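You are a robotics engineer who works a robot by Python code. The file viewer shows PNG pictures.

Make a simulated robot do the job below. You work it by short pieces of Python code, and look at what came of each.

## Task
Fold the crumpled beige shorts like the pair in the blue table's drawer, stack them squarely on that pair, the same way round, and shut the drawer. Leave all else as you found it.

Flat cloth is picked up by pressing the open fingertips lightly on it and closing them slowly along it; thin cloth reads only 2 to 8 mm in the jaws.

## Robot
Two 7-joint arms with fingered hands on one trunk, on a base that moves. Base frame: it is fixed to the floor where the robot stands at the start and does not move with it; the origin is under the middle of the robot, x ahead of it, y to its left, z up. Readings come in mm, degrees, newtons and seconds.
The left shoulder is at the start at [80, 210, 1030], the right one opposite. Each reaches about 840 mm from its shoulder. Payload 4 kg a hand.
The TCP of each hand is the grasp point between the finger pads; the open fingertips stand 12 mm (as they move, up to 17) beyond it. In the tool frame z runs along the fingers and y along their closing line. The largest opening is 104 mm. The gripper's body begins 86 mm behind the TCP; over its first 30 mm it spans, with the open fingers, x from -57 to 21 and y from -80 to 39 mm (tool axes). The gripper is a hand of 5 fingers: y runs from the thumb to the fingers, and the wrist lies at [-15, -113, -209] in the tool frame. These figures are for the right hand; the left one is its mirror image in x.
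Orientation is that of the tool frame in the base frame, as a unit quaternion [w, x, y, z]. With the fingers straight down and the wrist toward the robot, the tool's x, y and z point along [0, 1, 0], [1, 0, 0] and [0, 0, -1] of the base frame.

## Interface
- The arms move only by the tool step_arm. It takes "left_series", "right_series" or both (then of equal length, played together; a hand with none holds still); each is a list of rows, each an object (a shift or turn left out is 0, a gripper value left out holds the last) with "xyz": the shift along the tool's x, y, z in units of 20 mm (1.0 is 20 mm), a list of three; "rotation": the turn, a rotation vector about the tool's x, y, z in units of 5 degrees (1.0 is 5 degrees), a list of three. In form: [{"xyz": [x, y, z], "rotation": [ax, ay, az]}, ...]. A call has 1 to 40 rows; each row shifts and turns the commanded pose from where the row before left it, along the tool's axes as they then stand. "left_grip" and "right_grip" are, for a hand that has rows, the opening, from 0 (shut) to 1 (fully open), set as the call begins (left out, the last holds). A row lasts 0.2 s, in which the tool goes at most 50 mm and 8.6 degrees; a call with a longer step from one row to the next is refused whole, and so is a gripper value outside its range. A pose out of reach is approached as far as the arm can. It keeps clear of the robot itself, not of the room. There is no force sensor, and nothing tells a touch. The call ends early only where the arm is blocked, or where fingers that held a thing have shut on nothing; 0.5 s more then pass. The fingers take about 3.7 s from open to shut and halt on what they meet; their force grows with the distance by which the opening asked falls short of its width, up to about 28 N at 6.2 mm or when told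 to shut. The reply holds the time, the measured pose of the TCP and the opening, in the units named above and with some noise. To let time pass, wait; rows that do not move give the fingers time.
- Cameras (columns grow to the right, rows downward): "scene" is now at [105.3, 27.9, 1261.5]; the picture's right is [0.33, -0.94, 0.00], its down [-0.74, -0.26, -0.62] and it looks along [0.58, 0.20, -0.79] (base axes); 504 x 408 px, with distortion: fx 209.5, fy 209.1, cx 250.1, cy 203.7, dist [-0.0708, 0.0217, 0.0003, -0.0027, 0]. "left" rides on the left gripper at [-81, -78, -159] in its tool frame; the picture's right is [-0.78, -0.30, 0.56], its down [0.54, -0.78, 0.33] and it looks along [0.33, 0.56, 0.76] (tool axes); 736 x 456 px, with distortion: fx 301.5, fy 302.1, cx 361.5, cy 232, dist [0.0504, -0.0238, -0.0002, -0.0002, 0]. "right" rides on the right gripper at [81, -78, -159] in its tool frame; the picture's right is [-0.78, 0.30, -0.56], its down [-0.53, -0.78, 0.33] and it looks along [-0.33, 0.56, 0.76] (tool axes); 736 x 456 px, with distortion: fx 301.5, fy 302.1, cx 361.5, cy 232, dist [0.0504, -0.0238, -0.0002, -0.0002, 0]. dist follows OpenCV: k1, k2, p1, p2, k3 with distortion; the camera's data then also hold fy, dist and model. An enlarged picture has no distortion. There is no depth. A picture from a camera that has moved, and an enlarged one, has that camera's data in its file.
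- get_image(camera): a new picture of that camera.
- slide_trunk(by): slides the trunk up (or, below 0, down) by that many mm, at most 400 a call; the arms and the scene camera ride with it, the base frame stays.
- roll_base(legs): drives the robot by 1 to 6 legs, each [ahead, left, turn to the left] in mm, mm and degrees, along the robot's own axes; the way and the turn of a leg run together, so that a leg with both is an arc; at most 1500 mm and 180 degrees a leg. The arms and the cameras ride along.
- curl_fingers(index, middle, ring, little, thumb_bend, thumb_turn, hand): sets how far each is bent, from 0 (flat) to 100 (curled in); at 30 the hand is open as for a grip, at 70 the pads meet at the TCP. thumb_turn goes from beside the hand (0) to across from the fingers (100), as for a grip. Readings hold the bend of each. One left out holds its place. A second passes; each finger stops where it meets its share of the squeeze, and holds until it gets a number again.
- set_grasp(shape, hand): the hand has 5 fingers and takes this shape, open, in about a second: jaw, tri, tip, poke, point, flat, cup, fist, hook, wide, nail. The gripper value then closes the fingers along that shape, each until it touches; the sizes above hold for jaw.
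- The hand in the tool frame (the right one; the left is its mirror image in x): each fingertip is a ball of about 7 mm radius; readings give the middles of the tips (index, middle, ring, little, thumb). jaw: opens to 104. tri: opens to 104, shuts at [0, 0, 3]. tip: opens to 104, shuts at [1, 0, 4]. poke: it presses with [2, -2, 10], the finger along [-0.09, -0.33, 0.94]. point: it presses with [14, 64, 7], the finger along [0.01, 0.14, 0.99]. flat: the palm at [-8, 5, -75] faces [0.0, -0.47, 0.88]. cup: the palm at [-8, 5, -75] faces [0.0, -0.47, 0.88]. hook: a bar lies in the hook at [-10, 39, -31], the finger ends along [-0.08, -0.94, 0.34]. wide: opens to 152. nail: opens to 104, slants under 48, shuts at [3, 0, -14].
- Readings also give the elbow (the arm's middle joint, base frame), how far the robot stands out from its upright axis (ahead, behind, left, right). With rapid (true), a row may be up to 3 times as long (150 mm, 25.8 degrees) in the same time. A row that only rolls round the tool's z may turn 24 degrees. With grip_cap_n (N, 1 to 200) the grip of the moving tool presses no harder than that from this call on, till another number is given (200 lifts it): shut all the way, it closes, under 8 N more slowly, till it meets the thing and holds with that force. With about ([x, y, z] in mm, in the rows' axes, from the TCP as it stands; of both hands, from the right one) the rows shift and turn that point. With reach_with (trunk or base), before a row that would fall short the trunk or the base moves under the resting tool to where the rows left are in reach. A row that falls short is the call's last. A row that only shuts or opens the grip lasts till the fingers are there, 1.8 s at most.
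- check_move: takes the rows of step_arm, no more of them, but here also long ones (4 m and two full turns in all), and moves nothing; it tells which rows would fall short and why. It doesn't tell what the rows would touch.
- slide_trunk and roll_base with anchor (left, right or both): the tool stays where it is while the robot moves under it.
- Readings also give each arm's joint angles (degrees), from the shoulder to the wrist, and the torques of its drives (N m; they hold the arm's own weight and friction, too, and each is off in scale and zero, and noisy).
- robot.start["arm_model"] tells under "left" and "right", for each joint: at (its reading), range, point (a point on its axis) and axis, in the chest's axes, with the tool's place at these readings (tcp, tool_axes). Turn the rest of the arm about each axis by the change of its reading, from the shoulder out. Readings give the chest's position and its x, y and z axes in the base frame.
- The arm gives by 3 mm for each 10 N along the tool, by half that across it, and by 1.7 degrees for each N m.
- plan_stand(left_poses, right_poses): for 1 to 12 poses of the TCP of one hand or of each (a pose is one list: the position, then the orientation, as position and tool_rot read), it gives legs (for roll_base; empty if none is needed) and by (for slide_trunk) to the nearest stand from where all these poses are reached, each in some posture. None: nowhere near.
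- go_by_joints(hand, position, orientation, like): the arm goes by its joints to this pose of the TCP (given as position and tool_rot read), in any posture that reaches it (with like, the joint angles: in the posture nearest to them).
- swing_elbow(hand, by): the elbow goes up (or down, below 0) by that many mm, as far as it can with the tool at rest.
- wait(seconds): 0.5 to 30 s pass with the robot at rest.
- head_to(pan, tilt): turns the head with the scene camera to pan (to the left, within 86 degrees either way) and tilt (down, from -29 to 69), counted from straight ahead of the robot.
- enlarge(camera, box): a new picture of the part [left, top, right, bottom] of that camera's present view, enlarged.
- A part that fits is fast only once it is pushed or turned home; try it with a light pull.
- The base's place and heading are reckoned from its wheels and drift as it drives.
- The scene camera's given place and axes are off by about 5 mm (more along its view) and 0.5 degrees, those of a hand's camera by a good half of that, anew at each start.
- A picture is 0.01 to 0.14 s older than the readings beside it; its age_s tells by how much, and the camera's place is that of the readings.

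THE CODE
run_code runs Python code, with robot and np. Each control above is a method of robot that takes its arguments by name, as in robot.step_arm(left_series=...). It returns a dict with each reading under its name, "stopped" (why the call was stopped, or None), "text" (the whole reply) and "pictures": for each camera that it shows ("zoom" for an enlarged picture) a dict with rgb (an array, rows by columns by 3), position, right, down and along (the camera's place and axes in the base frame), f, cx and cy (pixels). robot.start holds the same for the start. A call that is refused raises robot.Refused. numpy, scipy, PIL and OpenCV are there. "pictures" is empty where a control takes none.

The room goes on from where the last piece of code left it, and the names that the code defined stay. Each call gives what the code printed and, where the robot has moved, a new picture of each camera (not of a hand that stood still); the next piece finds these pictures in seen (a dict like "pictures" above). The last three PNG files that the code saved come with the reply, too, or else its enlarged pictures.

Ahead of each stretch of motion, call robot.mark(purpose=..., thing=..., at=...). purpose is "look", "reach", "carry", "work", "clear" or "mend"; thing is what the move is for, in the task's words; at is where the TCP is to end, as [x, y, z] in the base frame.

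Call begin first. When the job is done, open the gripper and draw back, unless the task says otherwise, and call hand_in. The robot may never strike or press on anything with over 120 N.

Request:
begin()

```text
The code runs in /workdir/runs/start0.
time: 0.0
left_position: [452.1, 354.7, 889.1]
left_tool_rot: [0.0, 0.707, 0.707, -0.001]
left_finger_gap: 103.7
left_shape: jaw
left_bend: [30.0, 30.0, 30.0, 30.0, 30.0, 97.0]
left_fingertips: [[-6.8, 58.1, 3.1], [11.1, 58.5, 3.8], [28.5, 60.0, 0.0], [43.3, 57.0, -19.2], [0.6, -59.0, 2.3]]
left_joint angles: [73.9, 66.4, -52.9, 110.4, 62.2, -96.2, 17.3]
left_joint torques: [-0.82, 10.38, 3.49, 2.13, -0.18, 0.69, -0.05]
left_elbow: [140.0, 474.0, 899.0]
right_position: [425.6, -39.5, 839.1]
right_tool_rot: [0.0, 0.706, 0.708, -0.001]
right_finger_gap: 103.7
right_shape: jaw
right_bend: [30.0, 30.0, 30.0, 30.0, 30.0, 97.0]
right_fingertips: [[5.2, 58.2, 2.9], [-10.9, 59.8, 4.1], [-28.7, 59.3, 0.5], [-43.1, 56.8, -19.2], [0.4, -58.5, 2.6]]
right_joint angles: [-78.0, 51.9, 54.6, 117.3, -52.8, -97.4, -11.4]
right_joint torques: [-0.14, 8.5, -3.13, 2.28, 0.16, 0.79, 0.01]
right_elbow: [112.0, 17.0, 836.0]
trunk travel left (down, up): [-405.0, 435.0]
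robot x, y, heading: [-2.6, 3.0, 0.3]
stands out: [530.0, 270.0, 550.0, 290.0]
chest position: [1.9, 1.7, 1029.9]
chest axes: [[1.0, 0.0, -0.0018], [0.0, 1.0, -0.0017], [0.0018, 0.0017, 1.0]]
head pan, tilt: [19.5, 51.9]
at 0 s; pictures: scene, right, left
```

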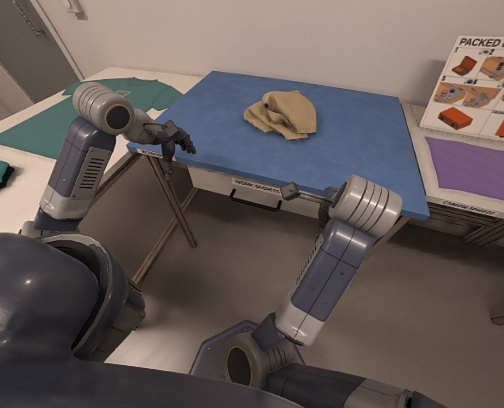

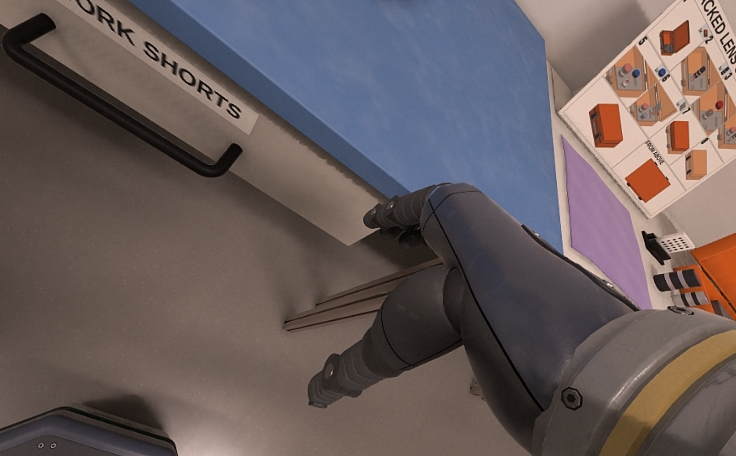

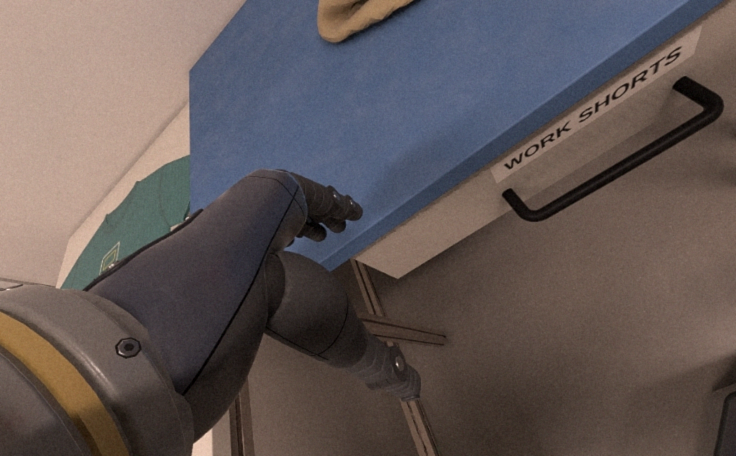

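```python
import numpy as np, cv2, json
from PIL import Image
S=robot.start
print(S.keys())
for k,v in S['pictures'].items():
    print(k,{a:(b if a!='rgb' else b.shape) for a,b in v.items()})
print(S['arm_model'])
r=robot.enlarge(camera='scene',box=[110,50,440,250])
print(r['text'])
print({a:(b if a!='rgb' else b.shape) for a,b in r['pictures']['zoom'].items()})
r=robot.enlarge(camera='scene',box=[230,75,330,155])
```

```text
dict_keys(['stopped', 'text', 'time', 'left_position', 'left_tool_rot', 'left_finger_gap', 'left_shape', 'left_bend', 'left_fingertips', 'left_joint angles', 'left_joint torques', 'left_elbow', 'right_position', 'right_tool_rot', 'right_finger_gap', 'right_shape', 'right_bend', 'right_fingertips', 'right_joint angles', 'right_joint torques', 'right_elbow', 'trunk travel left (down, up)', 'robot x, y, heading', 'stands out', 'chest position', 'chest axes', 'head pan, tilt', 'pictures', 'arm_model'])
scene {'position': array([ 105.3,   27.9, 1261.5]), 'right': array([ 3.333e-01, -9.428e-01,  9.000e-04]), 'down': array([-0.7428, -0.2632, -0.6157]), 'along': array([ 0.5807,  0.2045, -0.788 ]), 'f': 209.5, 'cx': 250.1, 'cy': 203.7, 'fy': 209.1, 'dist': array([-0.0708,  0.0217,  0.0003, -0.0027,  0.    ]), 'model': 'radial', 'age_s': 0.018, 'rgb': (408, 504, 3)}
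right {'position': array([347.5,  40.9, 997.6]), 'right': array([ 0.2989, -0.7739,  0.5582]), 'down': array([-0.7757, -0.5378, -0.3303]), 'along': array([ 0.5559, -0.3342, -0.7611]), 'f': 301.5, 'cx': 361.5, 'cy': 232.0, 'fy': 302.1, 'dist': array([ 0.0504, -0.0238, -0.0002, -0.0002,  0.    ]), 'model': 'radial', 'age_s': 0.037, 'rgb': (456, 736, 3)}
left {'position': array([ 374.3,  274. , 1047.5]), 'right': array([-0.2965, -0.7771, -0.5551]), 'down': array([-0.7766,  0.5345, -0.3334]), 'along': array([ 0.5558,  0.3323, -0.762 ]), 'f': 301.5, 'cx': 361.5, 'cy': 232.0, 'fy': 302.1, 'dist': array([ 0.0504, -0.0238, -0.0002, -0.0002,  0.    ]), 'model': 'radial', 'age_s': 0.048, 'rgb': (456, 736, 3)}
{'left': {'at': [73.87, 66.38, -52.88, 110.38, 62.16, -96.19, 17.34], 'range': [[-107.0, 107.0], [-66.0, 124.0], [-147.0, 147.0], [2.0, 147.0], [-164.0, 164.0], [-115.0, 115.0], [-172.0, 172.0]], 'point': [[78.0, 208.2, 70.6], [78.1, 208.3, 0.6], [101.1, 287.6, -35.3], [138.0, 472.3, -130.1], [193.8, 427.2, -63.3], [334.8, 366.5, 71.1], [377.1, 366.6, 15.3]], 'axis': [[-0.0018, -0.0017, 1.0], [0.9606, -0.2778, 0.0013], [-0.2552, -0.8808, 0.3988], [0.4923, -0.4734, -0.7304], [-0.6912, 0.2975, -0.6586], [-0.2379, -0.9542, -0.1813], [-0.6038, -0.0008, 0.7971]], 'slides': [False, False, False, False, False, False, False], 'tcp': [448.8, 351.8, -137.9], 'tool_axes': [[0.0004, 1.0, 0.0014], [1.0, -0.0004, 0.0025], [0.0025, 0.0014, -1.0]]}, 'right': {'at': [-77.96, 51.92, 54.58, 117.3, -52.78, -97.44, -11.41], 'range': [[-107.0, 107.0], [-66.0, 124.0], [-147.0, 147.0], [2.0, 147.0], [-164.0, 164.0], [-115.0, 115.0], [-172.0, 172.0]], 'point': [[78.0, -211.8, 69.9], [78.1, -211.7, -0.1], [93.0, -142.3, -55.5], [110.3, 16.0, -193.8], [166.4, -18.1, -120.9], [308.7, -57.7, 19.7], [350.9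, -57.6, -36.2]], 'axis': [[0.0018, 0.0017, -1.0], [0.978, -0.2086, 0.0015], [0.1653, 0.7708, -0.6152], [0.4632, -0.6114, -0.6416], [0.6979, -0.1946, 0.6893], [-0.1548, -0.9806, -0.1202], [0.6031, 0.0026, -0.7977]], 'slides': [False, False, False, False, False, False, False], 'tcp': [422.5, -42.2, -189.4], 'tool_axes': [[-0.0031, 1.0, 0.0009], [1.0, 0.0031, 0.0016], [0.0016, 0.0009, -1.0]]}}
1.44 times; it has an f, cx and cy of its own
{'position': array([ 105.3,   27.9, 1261.5]), 'right': array([ 3.333e-01, -9.428e-01,  9.000e-04]), 'down': array([-0.7428, -0.2632, -0.6157]), 'along': array([ 0.5807,  0.2045, -0.788 ]), 'f': 301.4, 'cx': 210.7, 'cy': 287.2, 'age_s': 0.018, 'rgb': (408, 504, 3)}
at 0 s; pictures: 002_zoom.png, 003_zoom.png
```

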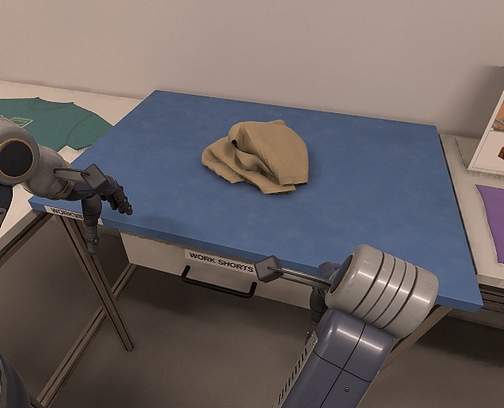

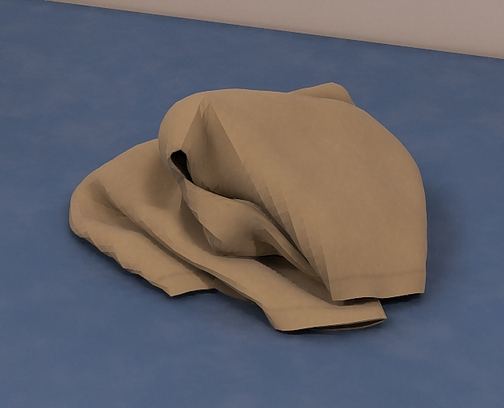

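```python
from scipy.spatial.transform import Rotation as Rot
np.set_printoptions(precision=1,suppress=True,linewidth=160)
def ray(p,uv):
    K=np.array([[p['f'],0,p['cx']],[0,p.get('fy',p['f']),p['cy']],[0,0,1.]])
    d=np.array(p.get('dist',np.zeros(5)),float)
    x=cv2.undistortPoints(np.array([[uv]],float),K,d)[0,0]
    v=np.array(p['right'])*x[0]+np.array(p['down'])*x[1]+np.array(p['along'])
    return np.array(p['position'],float),v/np.linalg.norm(v)
def onz(p,uv,z):
    o,v=ray(p,uv); return o+v*(z-o[2])/v[2]
def tri(*obs):
    A=np.zeros((3,3));b=np.zeros(3);rs=[]
    for p,uv in obs:
        o,v=ray(p,uv);M=np.eye(3)-np.outer(v,v);A+=M;b+=M@o;rs.append((o,M))
    X=np.linalg.solve(A,b)
    return X,[round(float(np.linalg.norm(M@(X-o))),1) for o,M in rs]
def proj(p,X):
    X=np.atleast_2d(np.array(X,float))-np.array(p['position'])
    c=np.stack([X@p['right'],X@p['down'],X@p['along']],1)
    x=c[:,0]/c[:,2];y=c[:,1]/c[:,2]
    k1,k2,p1,p2,k3=np.array(p.get('dist',np.zeros(5)),float)
    r2=x*x+y*y;rad=1+k1*r2+k2*r2*r2+k3*r2**3
    xd=x*rad+2*p1*x*y+p2*(r2+2*x*x);yd=y*rad+p1*(r2+2*y*y)+2*p2*x*y
    return np.stack([xd*p['f']+p['cx'],yd*p.get('fy',p['f'])+p['cy']],1)
def zoom(cam,box):
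    return robot.enlarge(camera=cam,box=[int(b) for b in box])['pictures']['zoom']
P0=S['pictures']
zl=zoom('left',[470,20,736,240])
zr=zoom('right',[0,0,290,190])
zs=zoom('scene',[210,160,310,230])
```

```text
at 0 s; pictures: 004_zoom.png, 005_zoom.png, 006_zoom.png
```

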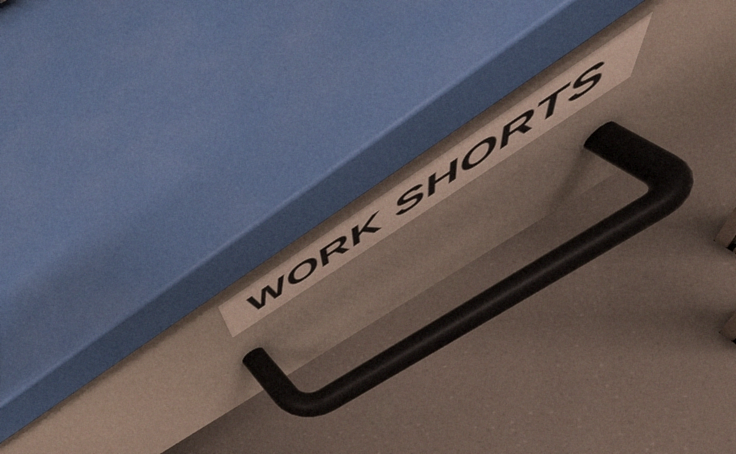

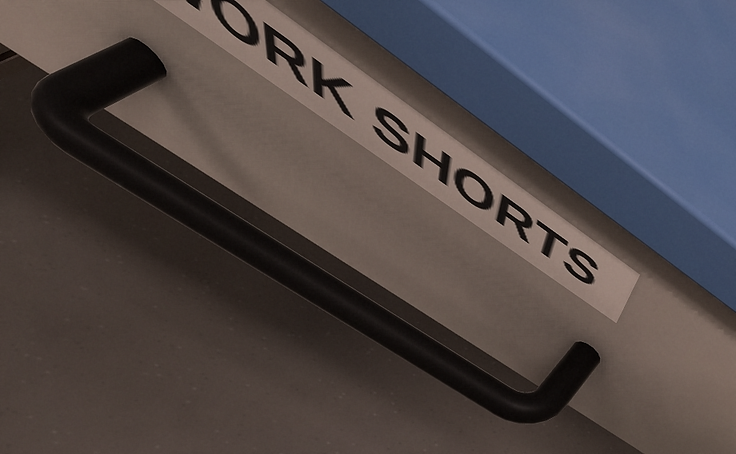

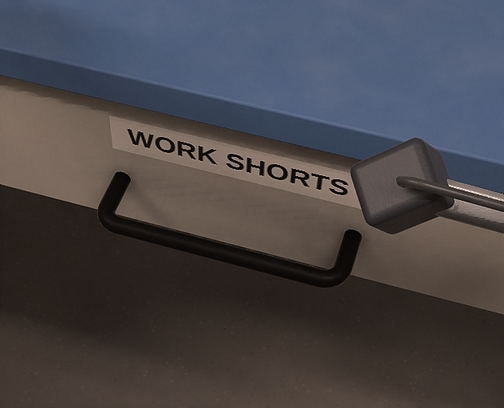

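```python
print('L root',tri((zl,(254,355)),(zr,(146,57)),(zs,(123,177))))
print('R root',tri((zl,(600,135)),(zr,(586,350)),(zs,(353,235))))
print('L corner',tri((zl,(305,408)),(zr,(50,108)),(zs,(105,217))))
print('R corner',tri((zl,(676,186)),(zr,(535,412)),(zs,(338,281))))
print('label R top',tri((zl,(652,14)),(zr,(640,273))),tri((zl,(630,77)),(zr,(617,321))))
print('label L',tri((zl,(218,307)),(zs,(108,114))),tri((zl,(233,337)),(zs,(113,146))))
# table corners
print('far left',tri((P0['left'],(190,71)),(P0['scene'],(212,71))))
print('far right',tri((P0['right'],(545,40)),(P0['scene'],(398,96))))
for z in (820,830,840):
    print(z,[onz(P0['scene'],uv,z) for uv in [(212,71),(398,96),(429,215),(128,144)]])
    print(z,[onz(zl,uv,z) for uv in [(0,400),(570,0)]],[onz(zr,uv,z) for uv in [(420,0),(736,250)]])
```

```text
L root (array([538.4, 238.3, 730.4]), [2.1, 2.1, 2.1])
R root (array([541.6,  78.4, 730.3]), [1.6, 2.4, 2.4])
L corner (array([500.3, 235.4, 731.9]), [1.3, 1.6, 1.9])
R corner (array([505.6,  78.3, 726.8]), [1.8, 2.5, 2.6])
label R top (array([541. ,  74.7, 788.9]), [1.2, 1.2]) (array([541. ,  74.5, 759.6]), [1.3, 1.3])
label L (array([541.3, 244.2, 784.8]), [1.0, 1.0]) (array([542.4, 243.7, 753.6]), [0.6, 0.6])
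far left (array([1191.7,  625.9,  844. ]), [1.3, 1.3])
far right (array([1289.4, -314.8,  824.3]), [1.5, 1.5])
820 [array([1252.2,  658. ,  820. ]), array([1303.3, -317.4,  820. ]), array([ 555.6, -325.6,  820. ]), array([540.4, 639.9, 820. ])]
820 [array([543.1, 344.5, 820. ]), array([545. , 103.8, 820. ])] [array([543.6, 158. , 820. ]), array([545. ,  52.4, 820. ])]
830 [array([1226.2,  643.7,  830. ]), array([1276.1, -309.6,  830. ]), array([ 545.4, -317.6,  830. ]), array([530.5, 626.1, 830. ])]
830 [array([535.6, 341.4, 830. ]), array([537.5, 111.2, 830. ])] [array([532.6, 151.4, 830. ]), array([533.8,  51.8, 830. ])]
840 [array([1200.2,  629.4,  840. ]), array([1249. , -301.8,  840. ]), array([ 535.2, -309.6,  840. ]), array([520.6, 612.2, 840. ])]
840 [array([528.2, 338.3, 840. ]), array([530. , 118.7, 840. ])] [array([521.5, 144.8, 840. ]), array([522.7,  51.1, 840. ])]
at 0 s; pictures: none, as the robot has not moved
```

```python
def onx(p,uv,x):
    o,v=ray(p,uv); return o+v*(x-o[0])/v[0]
print('drawer BL',onx(P0['left'],(398,278),541),'BR',onx(P0['right'],(349,245),541))
print('base',tri((P0['right'],(62,408)),(P0['scene'],(246,321))))
for z in (100,200,300): print(z,[onz(P0['scene'],uv,z) for uv in [(246,321),(203,345),(190,372),(303,362)]],[onz(P0['right'],uv,z) for uv in [(62,408),(163,430),(178,452)]])
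z1=zoom('scene',[0,200,330,408])
z2=zoom('scene',[0,50,220,230])
z3=zoom('scene',[380,20,504,260])
```

```text
drawer BL [541.  406.6 682.6] BR [541.  -82.5 694.7]
base (array([249.4,  99.9, 159.6]), [2.6, 2.6])
100 [array([257.1, 101. , 100. ]), array([ 92.4, 255.3, 100. ]), array([-20.2, 262.6, 100. ]), array([ 181.6, -202.6,  100. ])] [array([242.5, 106.9, 100. ]), array([258.5, -81.4, 100. ]), array([ 230.9, -133. ,  100. ])]
200 [array([244. ,  94.7, 200. ]), array([ 93.5, 235.7, 200. ]), array([ -9.4, 242.4, 200. ]), array([ 175.1, -182.7,  200. ])] [array([254.2,  99.5, 200. ]), array([268.4, -67.7, 200. ]), array([ 243.9, -113.6,  200. ])]
300 [array([230.9,  88.4, 300. ]), array([ 94.6, 216.2, 300. ]), array([  1.4, 222.2, 300. ]), array([ 168.5, -162.9,  300. ])] [array([265.9,  92.2, 300. ]), array([278.3, -54.1, 300. ]), array([256.9, -94.2, 300. ])]
at 0 s; pictures: 007_zoom.png, 008_zoom.png, 009_zoom.png
```

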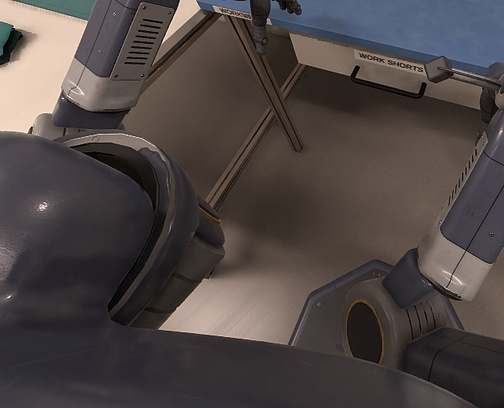

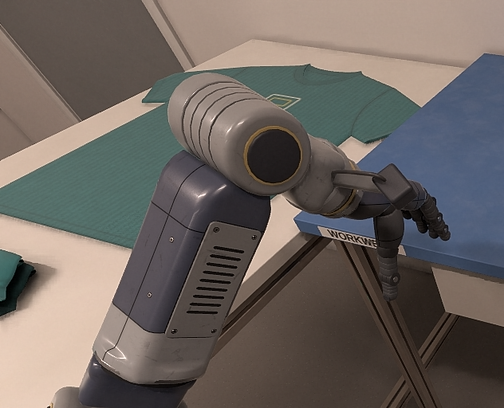

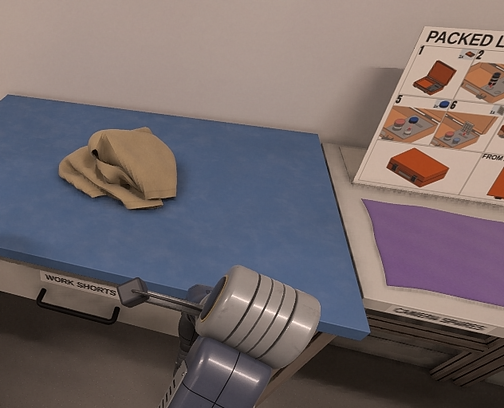

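```python
from scipy.optimize import least_squares
from scipy.interpolate import PchipInterpolator, CubicSpline
from scipy.spatial.transform import Slerp
AM=S['arm_model']
ST={'last':S}
def q2R(q): return Rot.from_quat([q[1],q[2],q[3],q[0]]).as_matrix()
def R2q(R):
    q=Rot.from_matrix(R).as_quat(); return [float(q[3]),float(q[0]),float(q[1]),float(q[2])]
def chest(r=None):
    r=r or ST['last']; return np.array(r['chest position'],float),np.array(r['chest axes'],float).T
def fk(h,q,ch=None):
    m=AM[h]; R=np.eye(3); t=np.zeros(3); pts=[]
    for i in range(7):
        a=np.array(m['axis'][i]);a=a/np.linalg.norm(a);p=np.array(m['point'][i])
        pts.append(R@p+t)
        Ri=Rot.from_rotvec(a*np.radians(q[i]-m['at'][i])).as_matrix()
        t=R@(p-Ri@p)+t; R=R@Ri
    P=R@np.array(m['tcp'])+t; RR=R@np.array(m['tool_axes']).T
    c,C=ch if ch is not None else chest()
    return C@P+c, C@RR, np.array([C@x+c for x in pts])
def ik(h,P,R,q0,ch=None,w=0.02):
    m=AM[h]; lo=np.array([a[0] for a in m['range']])+2; hi=np.array([a[1] for a in m['range']])-2
    q0=np.clip(np.array(q0,float),lo+.1,hi-.1)
    def f(q):
        p,r,_=fk(h,q,ch)
        return np.r_[p-P,Rot.from_matrix(R.T@r).as_rotvec()*300,w*(q-q0)]
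    s=least_squares(f,q0,bounds=(lo,hi))
    return s.x,float(np.linalg.norm(s.fun[:6]))
RD=np.array([[0,1,0],[1,0,0],[0,0,-1.]]).T
def Rz(a): return Rot.from_euler('z',a,degrees=True).as_matrix()
def Ry(a): return Rot.from_euler('y',a,degrees=True).as_matrix()
def Rx(a): return Rot.from_euler('x',a,degrees=True).as_matrix()
def ori(yaw=0,pitch=0,roll=0):
    # yaw about base z; pitch>0 tips the fingers toward tool +y ; roll about tool y
    return Rz(yaw)@Ry(-pitch)@Rx(roll)@RD
def pose(h,r=None):
    r=r or ST['last']; return np.array(r[h+'_position'],float),q2R(r[h+'_tool_rot'])
CMD={h:pose(h) for h in ('left','right')}
def sync(*hs):
    for h in hs or ('left','right'): CMD[h]=pose(h)
def rows_from(h,poses,start=None):
    p,R=start or CMD[h]; out=[]
    for P,Q in poses:
        out.append({'xyz':[float(x) for x in R.T@(np.array(P)-p)/20],'rotation':[float(x) for x in np.degrees(Rot.from_matrix(R.T@Q).as_rotvec())/5]})
        p,R=np.array(P,float),Q
    return out
def curve(h,wps,start=None,v=35,w=7):
    # smooth curve through way points, dense samples with cost
    pts=[start or CMD[h]]+[(np.array(a,float),b) for a,b in wps]
    P=np.array([a for a,b in pts]); Rs=Rot.from_matrix(np.array([b for a,b in pts]))
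    d=[max(np.linalg.norm(P[i+1]-P[i])/v,np.degrees((Rs[i].inv()*Rs[i+1]).magnitude())/w,1e-3) for i in range(len(P)-1)]
    s=np.r_[0,np.cumsum(d)]
    return s,PchipInterpolator(s,P),Slerp(s,Rs)
def ease(n,ramp=2.5):
    k=np.arange(n)+.5; sp=np.minimum(1,np.minimum(k,n-k)/ramp); return np.cumsum(sp)/sp.sum(), sp.sum()
def sample(c,n):
    s,fp,fr=c; u,_=ease(n); u=np.clip(u*s[-1],0,s[-1])
    return [(fp(x),fr(x).as_matrix()) for x in u]
def nrows(c):
    n=1
    while ease(n)[1]<c[0][-1]: n+=1
    return n
def show(r):
    ST['last']=r
    print('t',r['time'],'stopped',r['stopped'],'base',r['robot x, y, heading'],'chest',r['chest position'])
    for h in ('left','right'):
        p,R=pose(h,r)
        print(' ',h,p,'err',p-CMD[h][0],'ang %.1f'%np.degrees(Rot.from_matrix(R.T@CMD[h][1]).magnitude()),'gap',r[h+'_finger_gap'],'q',np.array(r[h+'_joint angles']).round(0),'elb',r[h+'_elbow'])
def play(L=None,R=None,lg=None,rg=None,check=False,quiet=False,**kw):
    a={}
    if L is not None: a['left_series']=rows_from('left',L)
    if R is not None: a['right_series']=rows_from('right',R)
    if check: 
        t=robot.check_move(**a)['text']; print(t); return t
    if lg is not None: a['left_grip']=float(lg)
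    if rg is not None: a['right_grip']=float(rg)
    r=robot.step_arm(**a,**kw)
    if L is not None: CMD['left']=(np.array(L[-1][0],float),L[-1][1])
    if R is not None: CMD['right']=(np.array(R[-1][0],float),R[-1][1])
    if quiet and not r['stopped']: ST['last']=r
    else: show(r)
    if r['stopped']: print(r['text'])
    return r
def plan(L=None,R=None,v=35,w=7,n=None):
    cl=curve('left',L,v=v,w=w) if L is not None else None
    cr=curve('right',R,v=v,w=w) if R is not None else None
    n=n or max(nrows(c) for c in (cl,cr) if c is not None)
    return (sample(cl,n) if cl else None),(sample(cr,n) if cr else None)
def move(L=None,R=None,v=35,w=7,n=None,**kw):
    a,b=plan(L,R,v,w,n); return play(a,b,**kw)
def mark(p,t,at): robot.mark(purpose=p,thing=t,at=[float(x) for x in at])
for h in ('left','right'):
    print(fk(h,S[h+'_joint angles']),pose(h))
Rh=ori(0,40)
print(Rh)
move(L=[([455,200,800],ori(0,32)),([470,160,765],Rh),([503,160,726],Rh)],check=True)
q=S['left_joint angles']
for x in (503,450,400,350,300):
    q,e=ik('left',np.array([x,160,726]),Rh,q); print(x,q,e,fk('left',q)[2][[3,5]].ravel())
```

```text
(array([450.2, 353.3, 890.6]), array([[ 0.,  1.,  0.],
       [ 1., -0.,  0.],
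       [ 0.,  0., -1.]]), array([[  80. ,  210. , 1100. ],
       [  80. ,  210. , 1030. ],
       [ 102.9,  289.3,  994. ],
       [ 139.5,  473.9,  898.8],
       [ 195.5,  428.8,  965.6],
       [ 336.7,  368.3, 1099.8],
       [ 378.9,  368.3, 1043.9]])) (array([452.1, 354.7, 889.1]), array([[-0.,  1., -0.],
       [ 1., -0., -0.],
       [-0., -0., -1.]]))
(array([424. , -40.8, 839.7]), array([[-0.,  1.,  0.],
       [ 1.,  0., -0.],
       [-0.,  0., -1.]]), array([[  80. , -210. , 1100. ],
       [  80. , -210. , 1030. ],
       [  94.7, -140.7,  974.4],
       [ 111.7,   17.3,  835.8],
       [ 167.9,  -16.6,  908.6],
       [ 310.6,  -55.8, 1049. ],
       [ 352.7,  -55.9,  993.1]])) (array([425.6, -39.5, 839.1]), array([[-0.,  1., -0.],
       [ 1.,  0., -0.],
       [-0., -0., -1.]]))
[[ 0.   0.8  0.6]
 [ 1.   0.   0. ]
 [ 0.   0.6 -0.8]]
every row is in reach
left fingertips at the last pose, as now bent (base frame): [[549.0, 153.0, 762.0], [550.0, 170.0, 762.0], [548.0, 187.0, 765.0], [534.0, 202.0, 778.0], [458.0, 159.0, 687.0]]
503 [  79.    41.7 -124.6  113.   -42.7  -51.9   83.8] 0.04162074368208289 [103.5 417.3 813.5 281.6 175.  813.4]
450 [  86.7   45.7 -139.1  120.1  -50.7  -57.9   89.9] 0.004837160791810814 [ 80.  435.8 831.5 228.6 175.  813.3]
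400 [  69.5   58.  -145.   125.8  -47.4  -79.1  102.2] 17.440592407267857 [161.2 460.4 884.9 193.8 167.5 825.4]
350 [  47.3   60.7 -145.   130.5  -37.3 -104.7  107. ] 50.35585749655748 [254.3 415.9 897.4 162.2 134.2 846.8]
300 [  43.1   55.7 -145.   133.9  -37.4 -113.   102.8] 76.8186405507498 [259.9 393.8 874.4 136.6 119.8 863. ]
at 0 s; pictures: scene
```

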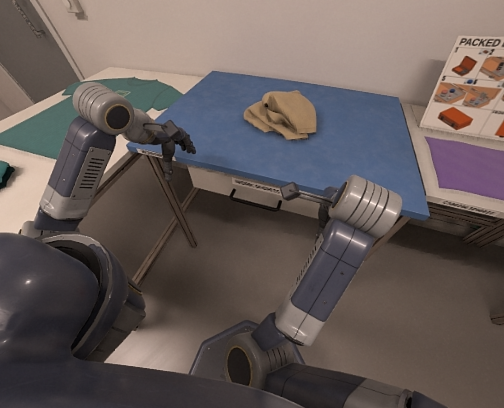

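```python
obs=[(zl,(400,357)),(zl,(600,238)),(zr,(200,213)),(zr,(400,338)),(zs,(160,236)),(zs,(280,267))]
def f(x):
    out=[]
    for p,uv in obs:
        o,v=ray(p,uv); d=np.array([x[2],1,0.]); n=np.cross(v,d); n/=np.linalg.norm(n)
        out.append(n@(np.array([x[0],160,x[1]])-o))
    return out
s=least_squares(f,[500,729,0]); print(s.x,s.x[2]*1000,s.fun)
Rh=ori(0,36)
bar=np.array([s.x[0],150,s.x[1]])
G=bar+Rh[:,2]*5
mark('reach','drawer handle',G)
pre=G-Rh[:,2]*45
r=move(L=[([455,240,835],ori(0,20)),(pre,Rh)],lg=0.35,v=25,w=5)
print(r['left_fingertips'])
```

```text
[505.2 720.2  -0. ] -24.003978372856675 [-0.4 -0.4  0.6  1.2 -0.5 -0.5]
t 3.7 stopped None base [-2.6, 3.0, 0.3] chest [1.6, 1.0, 1030.8]
  left [480.9 149.5 754. ] err [-0.8 -0.5  1.5] ang 0.2 gap 35.4 q [  92.   29. -125.  122.  -32.  -52.   58.] elb [60.0, 367.0, 775.0]
  right [425.7 -39.1 839.2] err [0.1 0.4 0.1] ang 0.1 gap 103.7 q [-78.  52.  55. 117. -53. -97. -11.] elb [112.0, 17.0, 836.0]
[[-6.2, 25.2, 4.1], [10.8, 24.3, 3.5], [27.5, 26.2, 0.0], [43.4, 28.5, -12.0], [0.3, -25.8, 2.7]]
at 4 s; pictures: scene, left
```

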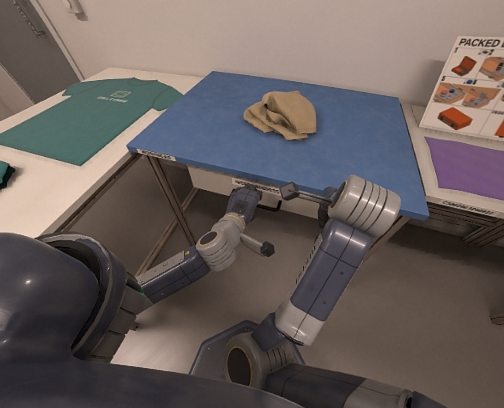

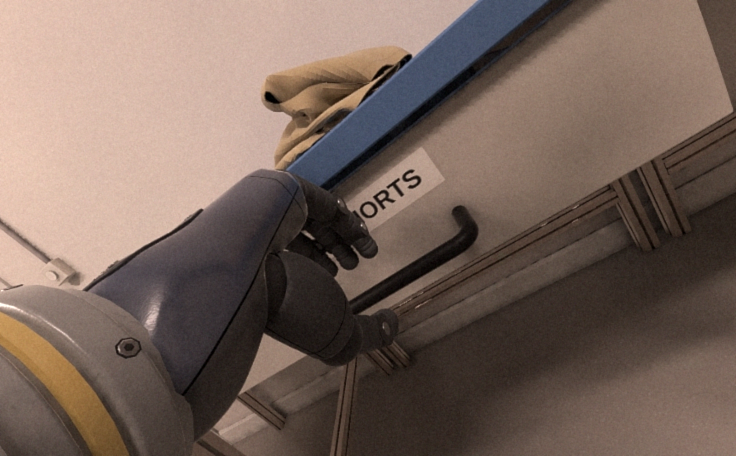

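```python
P1=dict(seen)
print(P1['left']['position'])
za=zoom('left',[330,140,530,330])
zb=zoom('left',[240,0,560,200])
```

```text
[324.6  68.4 836.1]
at 4 s; pictures: 014_zoom.png, 015_zoom.png
```

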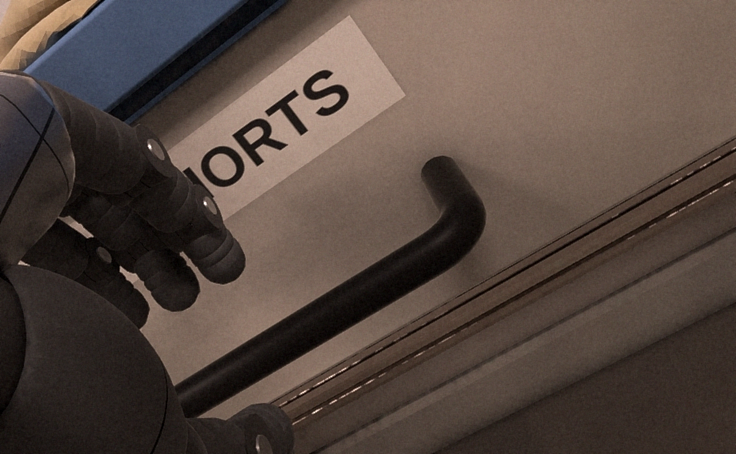

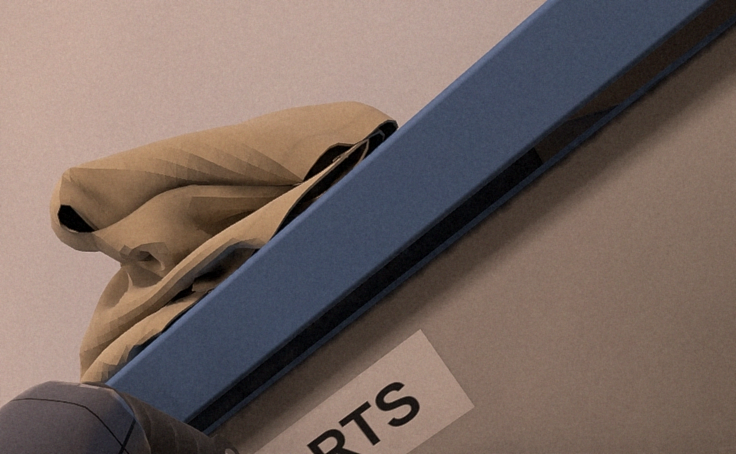

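```python
def fitline(obs,x0,slope=True):
    def f(x):
        out=[]
        for p,uv in obs:
            o,v=ray(p,uv); d=np.array([x[2] if slope else 0,1,0.]); n=np.cross(v,d); n/=np.linalg.norm(n)
            out.append(n@(np.array([x[0],160,x[1]])-o))
        return out
    s=least_squares(f,x0); print(s.x[:2],'slope/1000',round(s.x[2]*1000,1),s.fun); return s.x
obs=[(zl,(400,357)),(zl,(600,238)),(zr,(200,213)),(zr,(400,338)),(zs,(160,236)),(zs,(280,267)),(za,(200,392)),(za,(400,275))]
b=fitline(obs,[500,729,0])
e=fitline([(zl,(0,398)),(zl,(570,0)),(zr,(420,0)),(zr,(736,250)),(zb,(110,382)),(zb,(548,2)),(zs,(0,50)),(zs,(300,110))],[530,835,0])
e2=fitline([(zl,(0,445)),(zl,(645,0)),(zr,(322,0)),(zr,(736,312)),(zb,(187,420)),(zb,(700,2))],[530,815,0])
print(tri((zl,(652,14)),(zr,(640,273)),(za,(350,15))),tri((zl,(630,77)),(zr,(617,321)),(za,(406,96))))
print(tri((zl,(600,135)),(zr,(586,350)),(za,(438,170))))
```

```text
[497.6 734.5] slope/1000 -24.5 [-2.4 -2.3  1.1  1.7  1.9  1.9 -1.6 -0.7]
[527.7 837.8] slope/1000 -6.6 [-3.3 -2.9  2.6  2.2 -0.7 -0.8  4.7 -2.3]
[527.  815.9] slope/1000 -11.9 [-0.3 -2.5  1.9  1.5  0.3 -1.1]
(array([539.6,  75. , 791.3]), [1.3, 1.9, 1.3]) (array([540. ,  74.9, 761.7]), [1.2, 1.9, 0.9])
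(array([539.5,  80.2, 735.7]), [1.3, 1.9, 1.3])
at 4 s; pictures: none, as the robot has not moved
```

```python
bar=np.array([498,150,734.5]); G=bar+Rh[:,2]*6
mark('reach','drawer handle',G)
r=move(L=[(G,Rh)],v=15,quiet=True)
r=play(L=[(G,Rh)]*3,lg=0)
print(r['left_fingertips'],r['left_bend'])
```

```text
t 7.4 stopped None base [-2.6, 3.0, 0.3] chest [2.4, 1.1, 1029.9]
  left [502.1 150.6 729.3] err [ 0.6  0.6 -0.3] ang 0.6 gap 0.0 q [  86.   30. -121.  115.  -34.  -49.   62.] elb [74.0, 369.0, 775.0]
  right [425.9 -39.  839.2] err [0.3 0.5 0.1] ang 0.1 gap 103.7 q [-78.  52.  54. 117. -53. -98. -11.] elb [112.0, 18.0, 836.0]
[[-5.9, 6.0, 4.1], [11.2, 4.2, 2.1], [27.0, 9.8, 0.0], [42.0, 7.5, -13.0], [-0.9, -7.1, 2.0]] [70.0, 71.0, 70.0, 70.0, 69.0, 100.0]
at 7 s; pictures: scene, left
```

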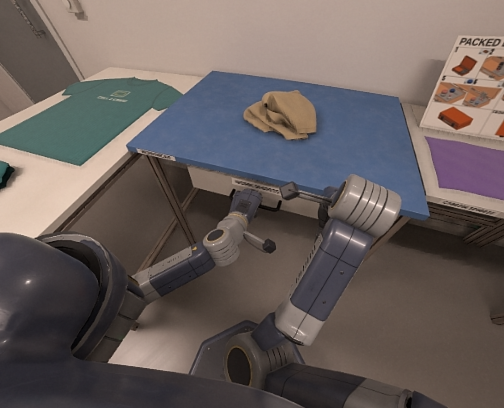

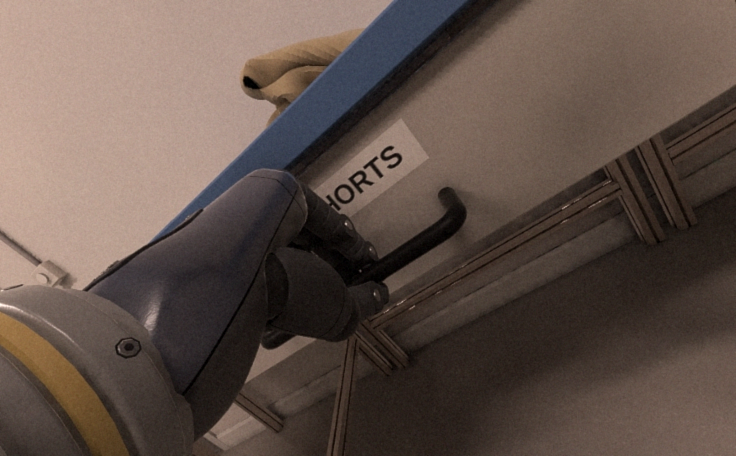

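```python
P2=dict(seen)
za2=zoom('left',[250,170,490,360])
p,R=pose('left')
print(proj(za2,[p+R@np.array(t) for t in ST['last']['left_fingertips']]))
print(proj(za2,[[498,y,734.5] for y in (100,130,150,180,230)]))
```

```text
[[374.2 254.7]
 [323.2 289.1]
 [270.7 296.5]
 [202.  321.2]
 [370.7 305.6]]
[[508.2 172.5]
 [405.5 237.4]
 [343.3 276.7]
 [257.9 330.6]
 [133.7 409. ]]
at 7 s; pictures: 019_zoom.png
```

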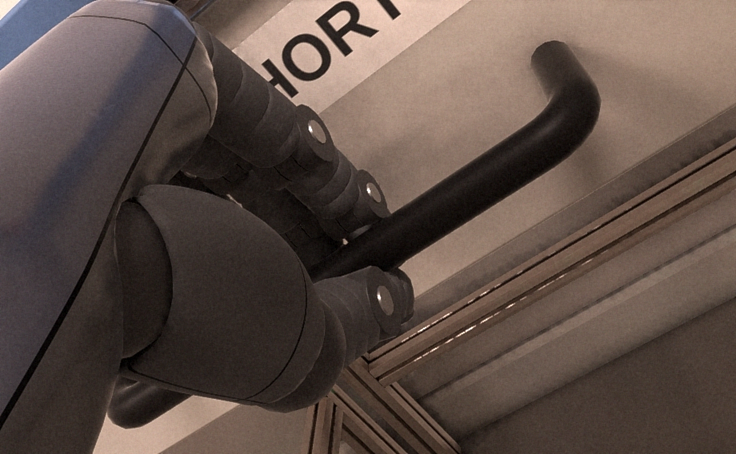

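```python
mark('work','drawer',G+[-240,0,0])
r=robot.roll_base(legs=[[-240,0,0]]); show(r); print(r['left_joint torques'],r['left_bend'])
```

```text
t 9.5 stopped None base [-244.8, 3.6, 0.1] chest [-237.4, 0.8, 1029.9]
  left [261.  148.1 729.3] err [-240.5   -1.9   -0.3] ang 0.8 gap 0.0 q [  86.   30. -121.  115.  -34.  -49.   62.] elb [-165.0, 369.0, 774.0]
  right [186.4 -38.4 838.7] err [-239.2    1.1   -0.4] ang 0.2 gap 103.7 q [-78.  52.  54. 117. -53. -97. -11.] elb [-128.0, 18.0, 836.0]
[1.89, 4.44, 4.66, 7.16, -1.46, -0.54, 0.25] [70.0, 71.0, 70.0, 70.0, 69.0, 100.0]
at 10 s; pictures: scene, right, left
```

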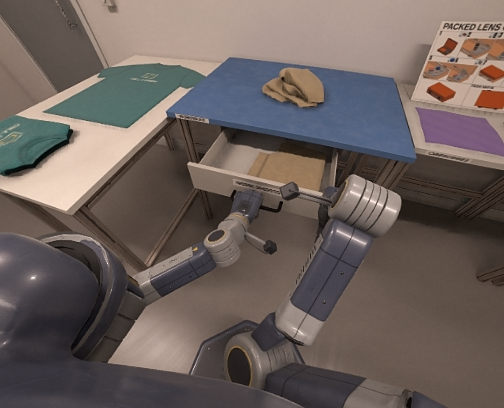

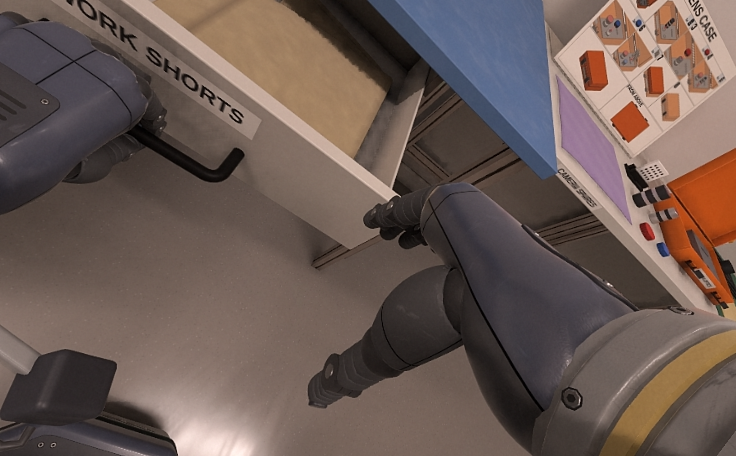

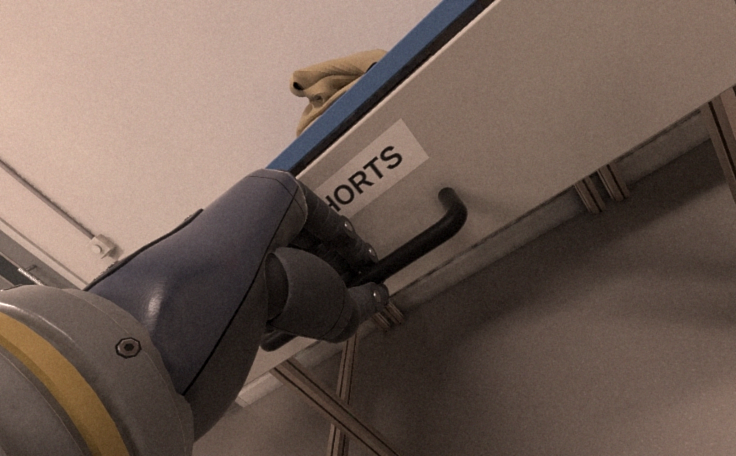

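```python
P3=dict(seen)
zd=zoom('scene',[185,110,345,215])
zd2=zoom('scene',[240,130,335,200])
zd3=zoom('right',[160,0,450,200])
```

```text
at 10 s; pictures: 022_zoom.png, 023_zoom.png, 024_zoom.png
```

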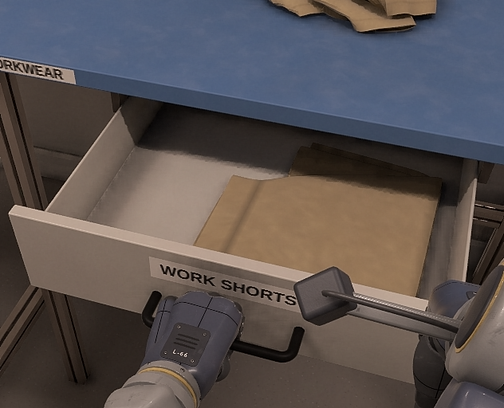

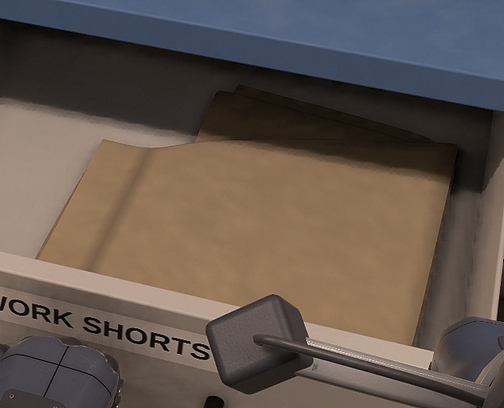

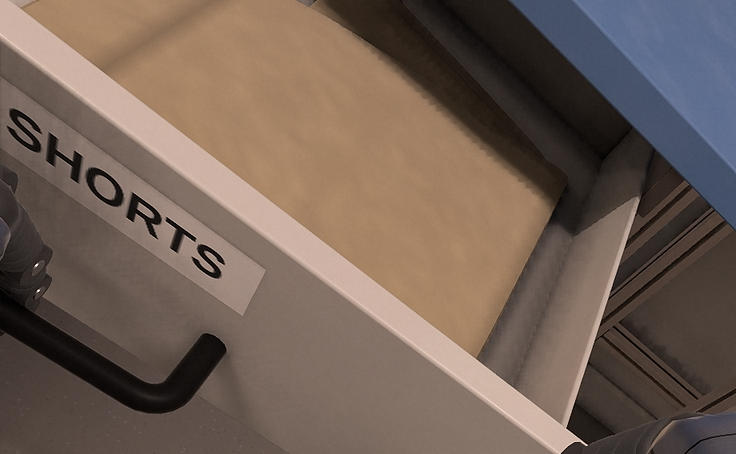

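```python
print('fold far corner',tri((zd2,(458,146)),(zd3,(567,179))))
print('drawer back right floor',tri((zd3,(603,158)),(zd,(461,178))))
print('front top right',tri((zd,(428,301)),(P3['right'],(398,196))))
for z in (700,715,725):
    print(z,{k:onz(zd2,uv,z)[:2] for k,uv in dict(wb=(103,140),wbn=(38,258),band=(152,149),foldfar=(458,146),foldnear=(416,345),leg1=(217,92),leg2=(238,86),legn=(197,138)).items()})
print('back left floor',onz(zd,(137,146),700),'back right',onz(zd3,(603,158),700))
def save(img,name): Image.fromarray(img).save(name)
def bright(p,g=0.6,s=1):
    im=(255*(p['rgb']/255.)**g).astype(np.uint8)
    return cv2.resize(im,None,fx=s,fy=s,interpolation=cv2.INTER_CUBIC)
z4=zoom('scene',[262,135,332,175]); save(bright(z4,0.55,2),'a.png')
z5=zoom('scene',[240,140,290,185]); save(bright(z5,0.8,2),'b.png')
```

```text
fold far corner (array([669.7, -43.2, 682.9]), [2.2, 2.2])
drawer back right floor (array([575.2, -46.3, 760.7]), [11.0, 11.0])
front top right (array([244.5, -29.2, 869.9]), [2.3, 2.3])
700 {'wb': array([555.3, 229.6]), 'wbn': array([409.3, 232.4]), 'band': array([557.7, 188.8]), 'foldfar': array([644.3, -43. ]), 'foldnear': array([416.4, -41.5]), 'leg1': array([648.8, 158.3]), 'leg2': array([663. , 143.5]), 'legn': array([583.4, 158.3])}
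715 {'wb': array([536.9, 224.2]), 'wbn': array([394.8, 226.9]), 'band': array([539.2, 184.5]), 'foldfar': array([623.5, -41.2]), 'foldnear': array([401.7, -39.7]), 'leg1': array([627.9, 154.7]), 'leg2': array([641.7, 140.3]), 'legn': array([564.2, 154.8])}
725 {'wb': array([524.6, 220.6]), 'wbn': array([385.1, 223.2]), 'band': array([526.9, 181.6]), 'foldfar': array([609.6, -39.9]), 'foldnear': array([391.9, -38.5]), 'leg1': array([614. , 152.4]), 'leg2': array([627.5, 138.3]), 'legn': array([551.5, 152.4])}
back left floor [572.2 380.  700. ] back right [704.5 -56.8 700. ]
at 10 s; pictures: a.png, b.png
```

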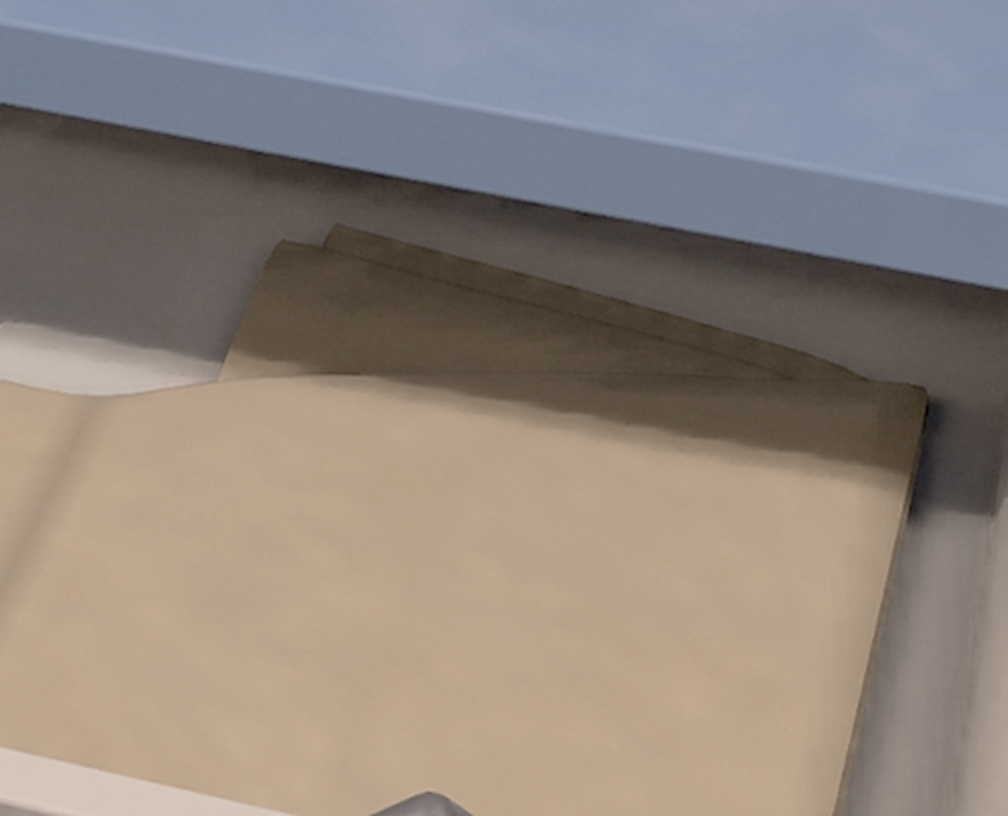

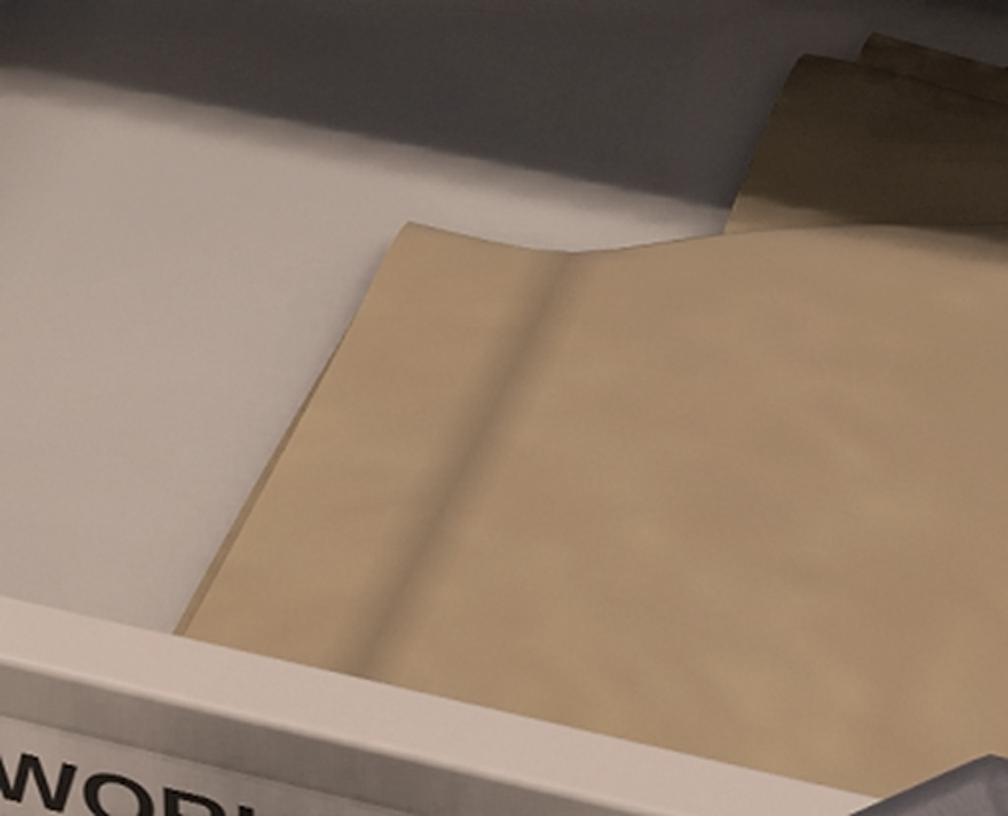

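```python
sync()
q0=np.array(ST['last']['right_joint angles'])
def campose(h,P,R):
    s=1 if h=='right' else -1
    return dict(position=P+R@np.array([81*s,-78,-159]),right=R@np.array([-0.78,0.30*s,-0.56*s]),down=R@np.array([-0.53*s,-0.78,0.33]),along=R@np.array([-0.33*s,0.56,0.76]),f=301.5,cx=361.5,cy=232)
for P,R in [(np.array([370,-60,960.]),ori(25,-5)),(np.array([380,-40,950.]),ori(35,-10)),(np.array([380,-60,950.]),ori(15,-10))]:
    q,e=ik('right',P,R,[50,66,60,80,-62,-80,-17]); print(q,e)
    c=campose('right',P,R); print(c['position'],proj(c,[[330,-45,710],[330,240,710],[660,240,710],[660,-45,710]]).ravel())
    for t in np.linspace(0,1,6):
        p,_,pts=fk('right',q0+(q-q0)*t); print('   ',p,pts[3],pts[5])
# max reach
for e in (2,20,40): 
    q=q0.copy(); q[3]=e; pts=fk('right',q)[2]; print(e,np.linalg.norm(pts[5]-pts[1]))
```

```text
[ -34.2   83.6   41.6   65.5  -37.  -103.1  -32.1] 0.004250199965709592
[ 277.9  -13.6 1125.2] [222.5 320.2  71.2 120.7 295.9  66.7 384.7 200.1]
    [184.9 -39.9 839.6] [-127.7   17.   835.8] [  71.5  -55.3 1049. ]
    [222.6 -21.  850.5] [-86.   27.8 861.6] [ 121.6  -49.3 1064.9]
    [262.3 -12.7 869.9] [-41.9  28.3 889.4] [ 170.4  -52.3 1086.5]
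    [301.9 -16.3 896.1] [  1.9  18.1 918.9] [ 215.9  -64.3 1113.4]
    [338.7 -32.3 926.8] [ 42.9  -2.4 949.7] [ 256.5  -85.1 1144.5]
    [370. -60. 960.] [ 78.4 -32.1 981.5] [ 290.4 -113.7 1178.4]
[ -32.8   88.5   46.5   52.7  -39.8 -101.5  -37.7] 0.003680282132218996
[ 293.2   -1.9 1120.1] [231.4 316.6 129.4 101.5 348.6  75.2 414.2 221.1]
    [184.9 -39.9 839.6] [-127.7   17.   835.8] [  71.5  -55.3 1049. ]
    [225.6 -16.5 844.2] [-84.   30.3 866.1] [ 131.8  -43.8 1061.9]
    [268.1  -3.6 859.5] [-37.5  31.5 899. ] [ 189.8  -42.4 1081.4]
    [310.1  -2.9 883.9] [  8.3  20.3 934.1] [ 243.1  -51.  1107.7]
    [348.4 -15.2 915. ] [ 50.1  -2.5 970.6] [ 289.5  -69.2 1139.8]
    [380. -40. 950.] [  84.7  -35.5 1008. ] [ 326.8  -95.5 1175.8]
[ -34.1   85.9   43.2   57.9  -45.2 -100.4  -21.5] 0.004005987714684822
[ 311.5    5.5 1120.1] [228.9 316.   20.4 129.1 261.7  24.5 379.  166. ]
    [184.9 -39.9 839.6] [-127.7   17.   835.8] [  71.5  -55.3 1049. ]
    [225.2 -20.8 847.4] [-85.5  29.1 863.7] [ 126.8  -44.6 1063.4]
    [267.4 -12.1 864.1] [-40.7  30.2 893.9] [ 180.3  -43.2 1084. ]
    [309.1 -15.4 888.3] [  3.8  20.  925.9] [ 230.1  -51.3 1110.5]
    [347.6 -31.5 917.7] [ 45.   -0.9 959.4] [ 274.3  -68.5 1141.7]
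    [380. -60. 950.] [ 80.1 -31.5 993.8] [ 311.   -94.  1175.8]
2 599.1830882320334
20 583.9150865647334
40 550.115983631702
at 10 s; pictures: none, as the robot has not moved
```

```python
def margin(h,q):
    r=np.array(AM[h]['range']); return np.min(np.minimum(q-r[:,0],r[:,1]-q))
def sols(h,P,R,ch=None,n=40,seed=0):
    rg=np.random.default_rng(seed); r=np.array(AM[h]['range']); out=[]
    for i in range(n):
        q,e=ik(h,np.array(P,float),R,rg.uniform(r[:,0],r[:,1]),ch,w=0.002)
        if e<1: out.append(q)
    return sorted(out,key=lambda q:q[0])
Pv,Rv=np.array([350,-70,960.]),ori(30,-8)
for q in sols('right',Pv,Rv,n=40): print(q.round(0),fk('right',q)[2][3],round(margin('right',q)))
```

```text
[-47. 113.  90.  67. -88. -81. -52.] [  16.6    4.5 1145.2] 11
[-47. 114.  92.  67. -90. -79. -52.] [  14.7    2.3 1152. ] 10
[-47. 114.  93.  67. -91. -79. -52.] [  14.1    1.5 1154.3] 10
[-46. 110.  86.  67. -85. -83. -52.] [  20.2    7.8 1133. ] 14
[-46. 109.  84.  67.  97.  84. 128.] [  22.6    9.4 1124.9] 15
[-46. 117.  96.  67.  85.  76. 128.] [  10.5   -3.8 1167.4] 7
[-46. 119. 100.  67.  82.  74. 128.] [   8.    -8.7 1177.4] 5
[-45. 122. 105.  67.  77.  71. 129.] [   4.4  -18.2 1193.3] 2
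[-45. 122. 105.  67.  77.  71. 129.] [   4.4  -18.2 1193.3] 2
[-44. 100.  71.  67. -69. -93. -50.] [  39.1   10.9 1076.6] 22
[ -26.   79.   27.   67.  -20. -113.  -29.] [ 98.2 -74.3 953.3] 2
[ -26.   79.   27.   67.  -20. -113.  -29.] [ 98.2 -74.3 953.3] 2
[  -5.   76.  -11.   67.   22. -113.   -6.] [ 126.5 -190.7  936.5] 2
[  -1.   77.  -18.   67.   29. -111.   -2.] [ 128.9 -213.2  942.1] 4
[   7.   80.  -32.   67.   44. -106.    5.] [ 130.6 -256.6  961.7] 9
[  11.   83.  -39.   67.   51. -103.    8.] [ 129.6 -277.1  976. ] 12
[ 17.  89. -52.  67.  65. -96.  12.] [ 124.2 -310.8 1010.5] 19
[  17.   90.  -54.   67. -113.   94. -167.] [ 122.8 -315.4 1016.9] 5
[ 21.  97. -66.  67.  79. -87.  15.] [ 113.  -336.4 1057.1] 27
[  24.  122. -105.   67.  120.  -62.   11.] [  64.7 -328.6 1192.7] 2
[  24.  122. -105.   67.  -60.   62. -169.] [  64.7 -328.7 1192.7] 2
[  24.  106.  -81.   67.  -86.   77. -164.] [  96.4 -347.3 1111.4] 8
[ 25. 117. -97.  67. 112. -66.  13.] [  74.6 -338.7 1169.6] 7
[  25.  109.  -85.   67.  -81.   74. -165.] [  90.7 -347.  1127.6] 7
at 10 s; pictures: none, as the robot has not moved
```

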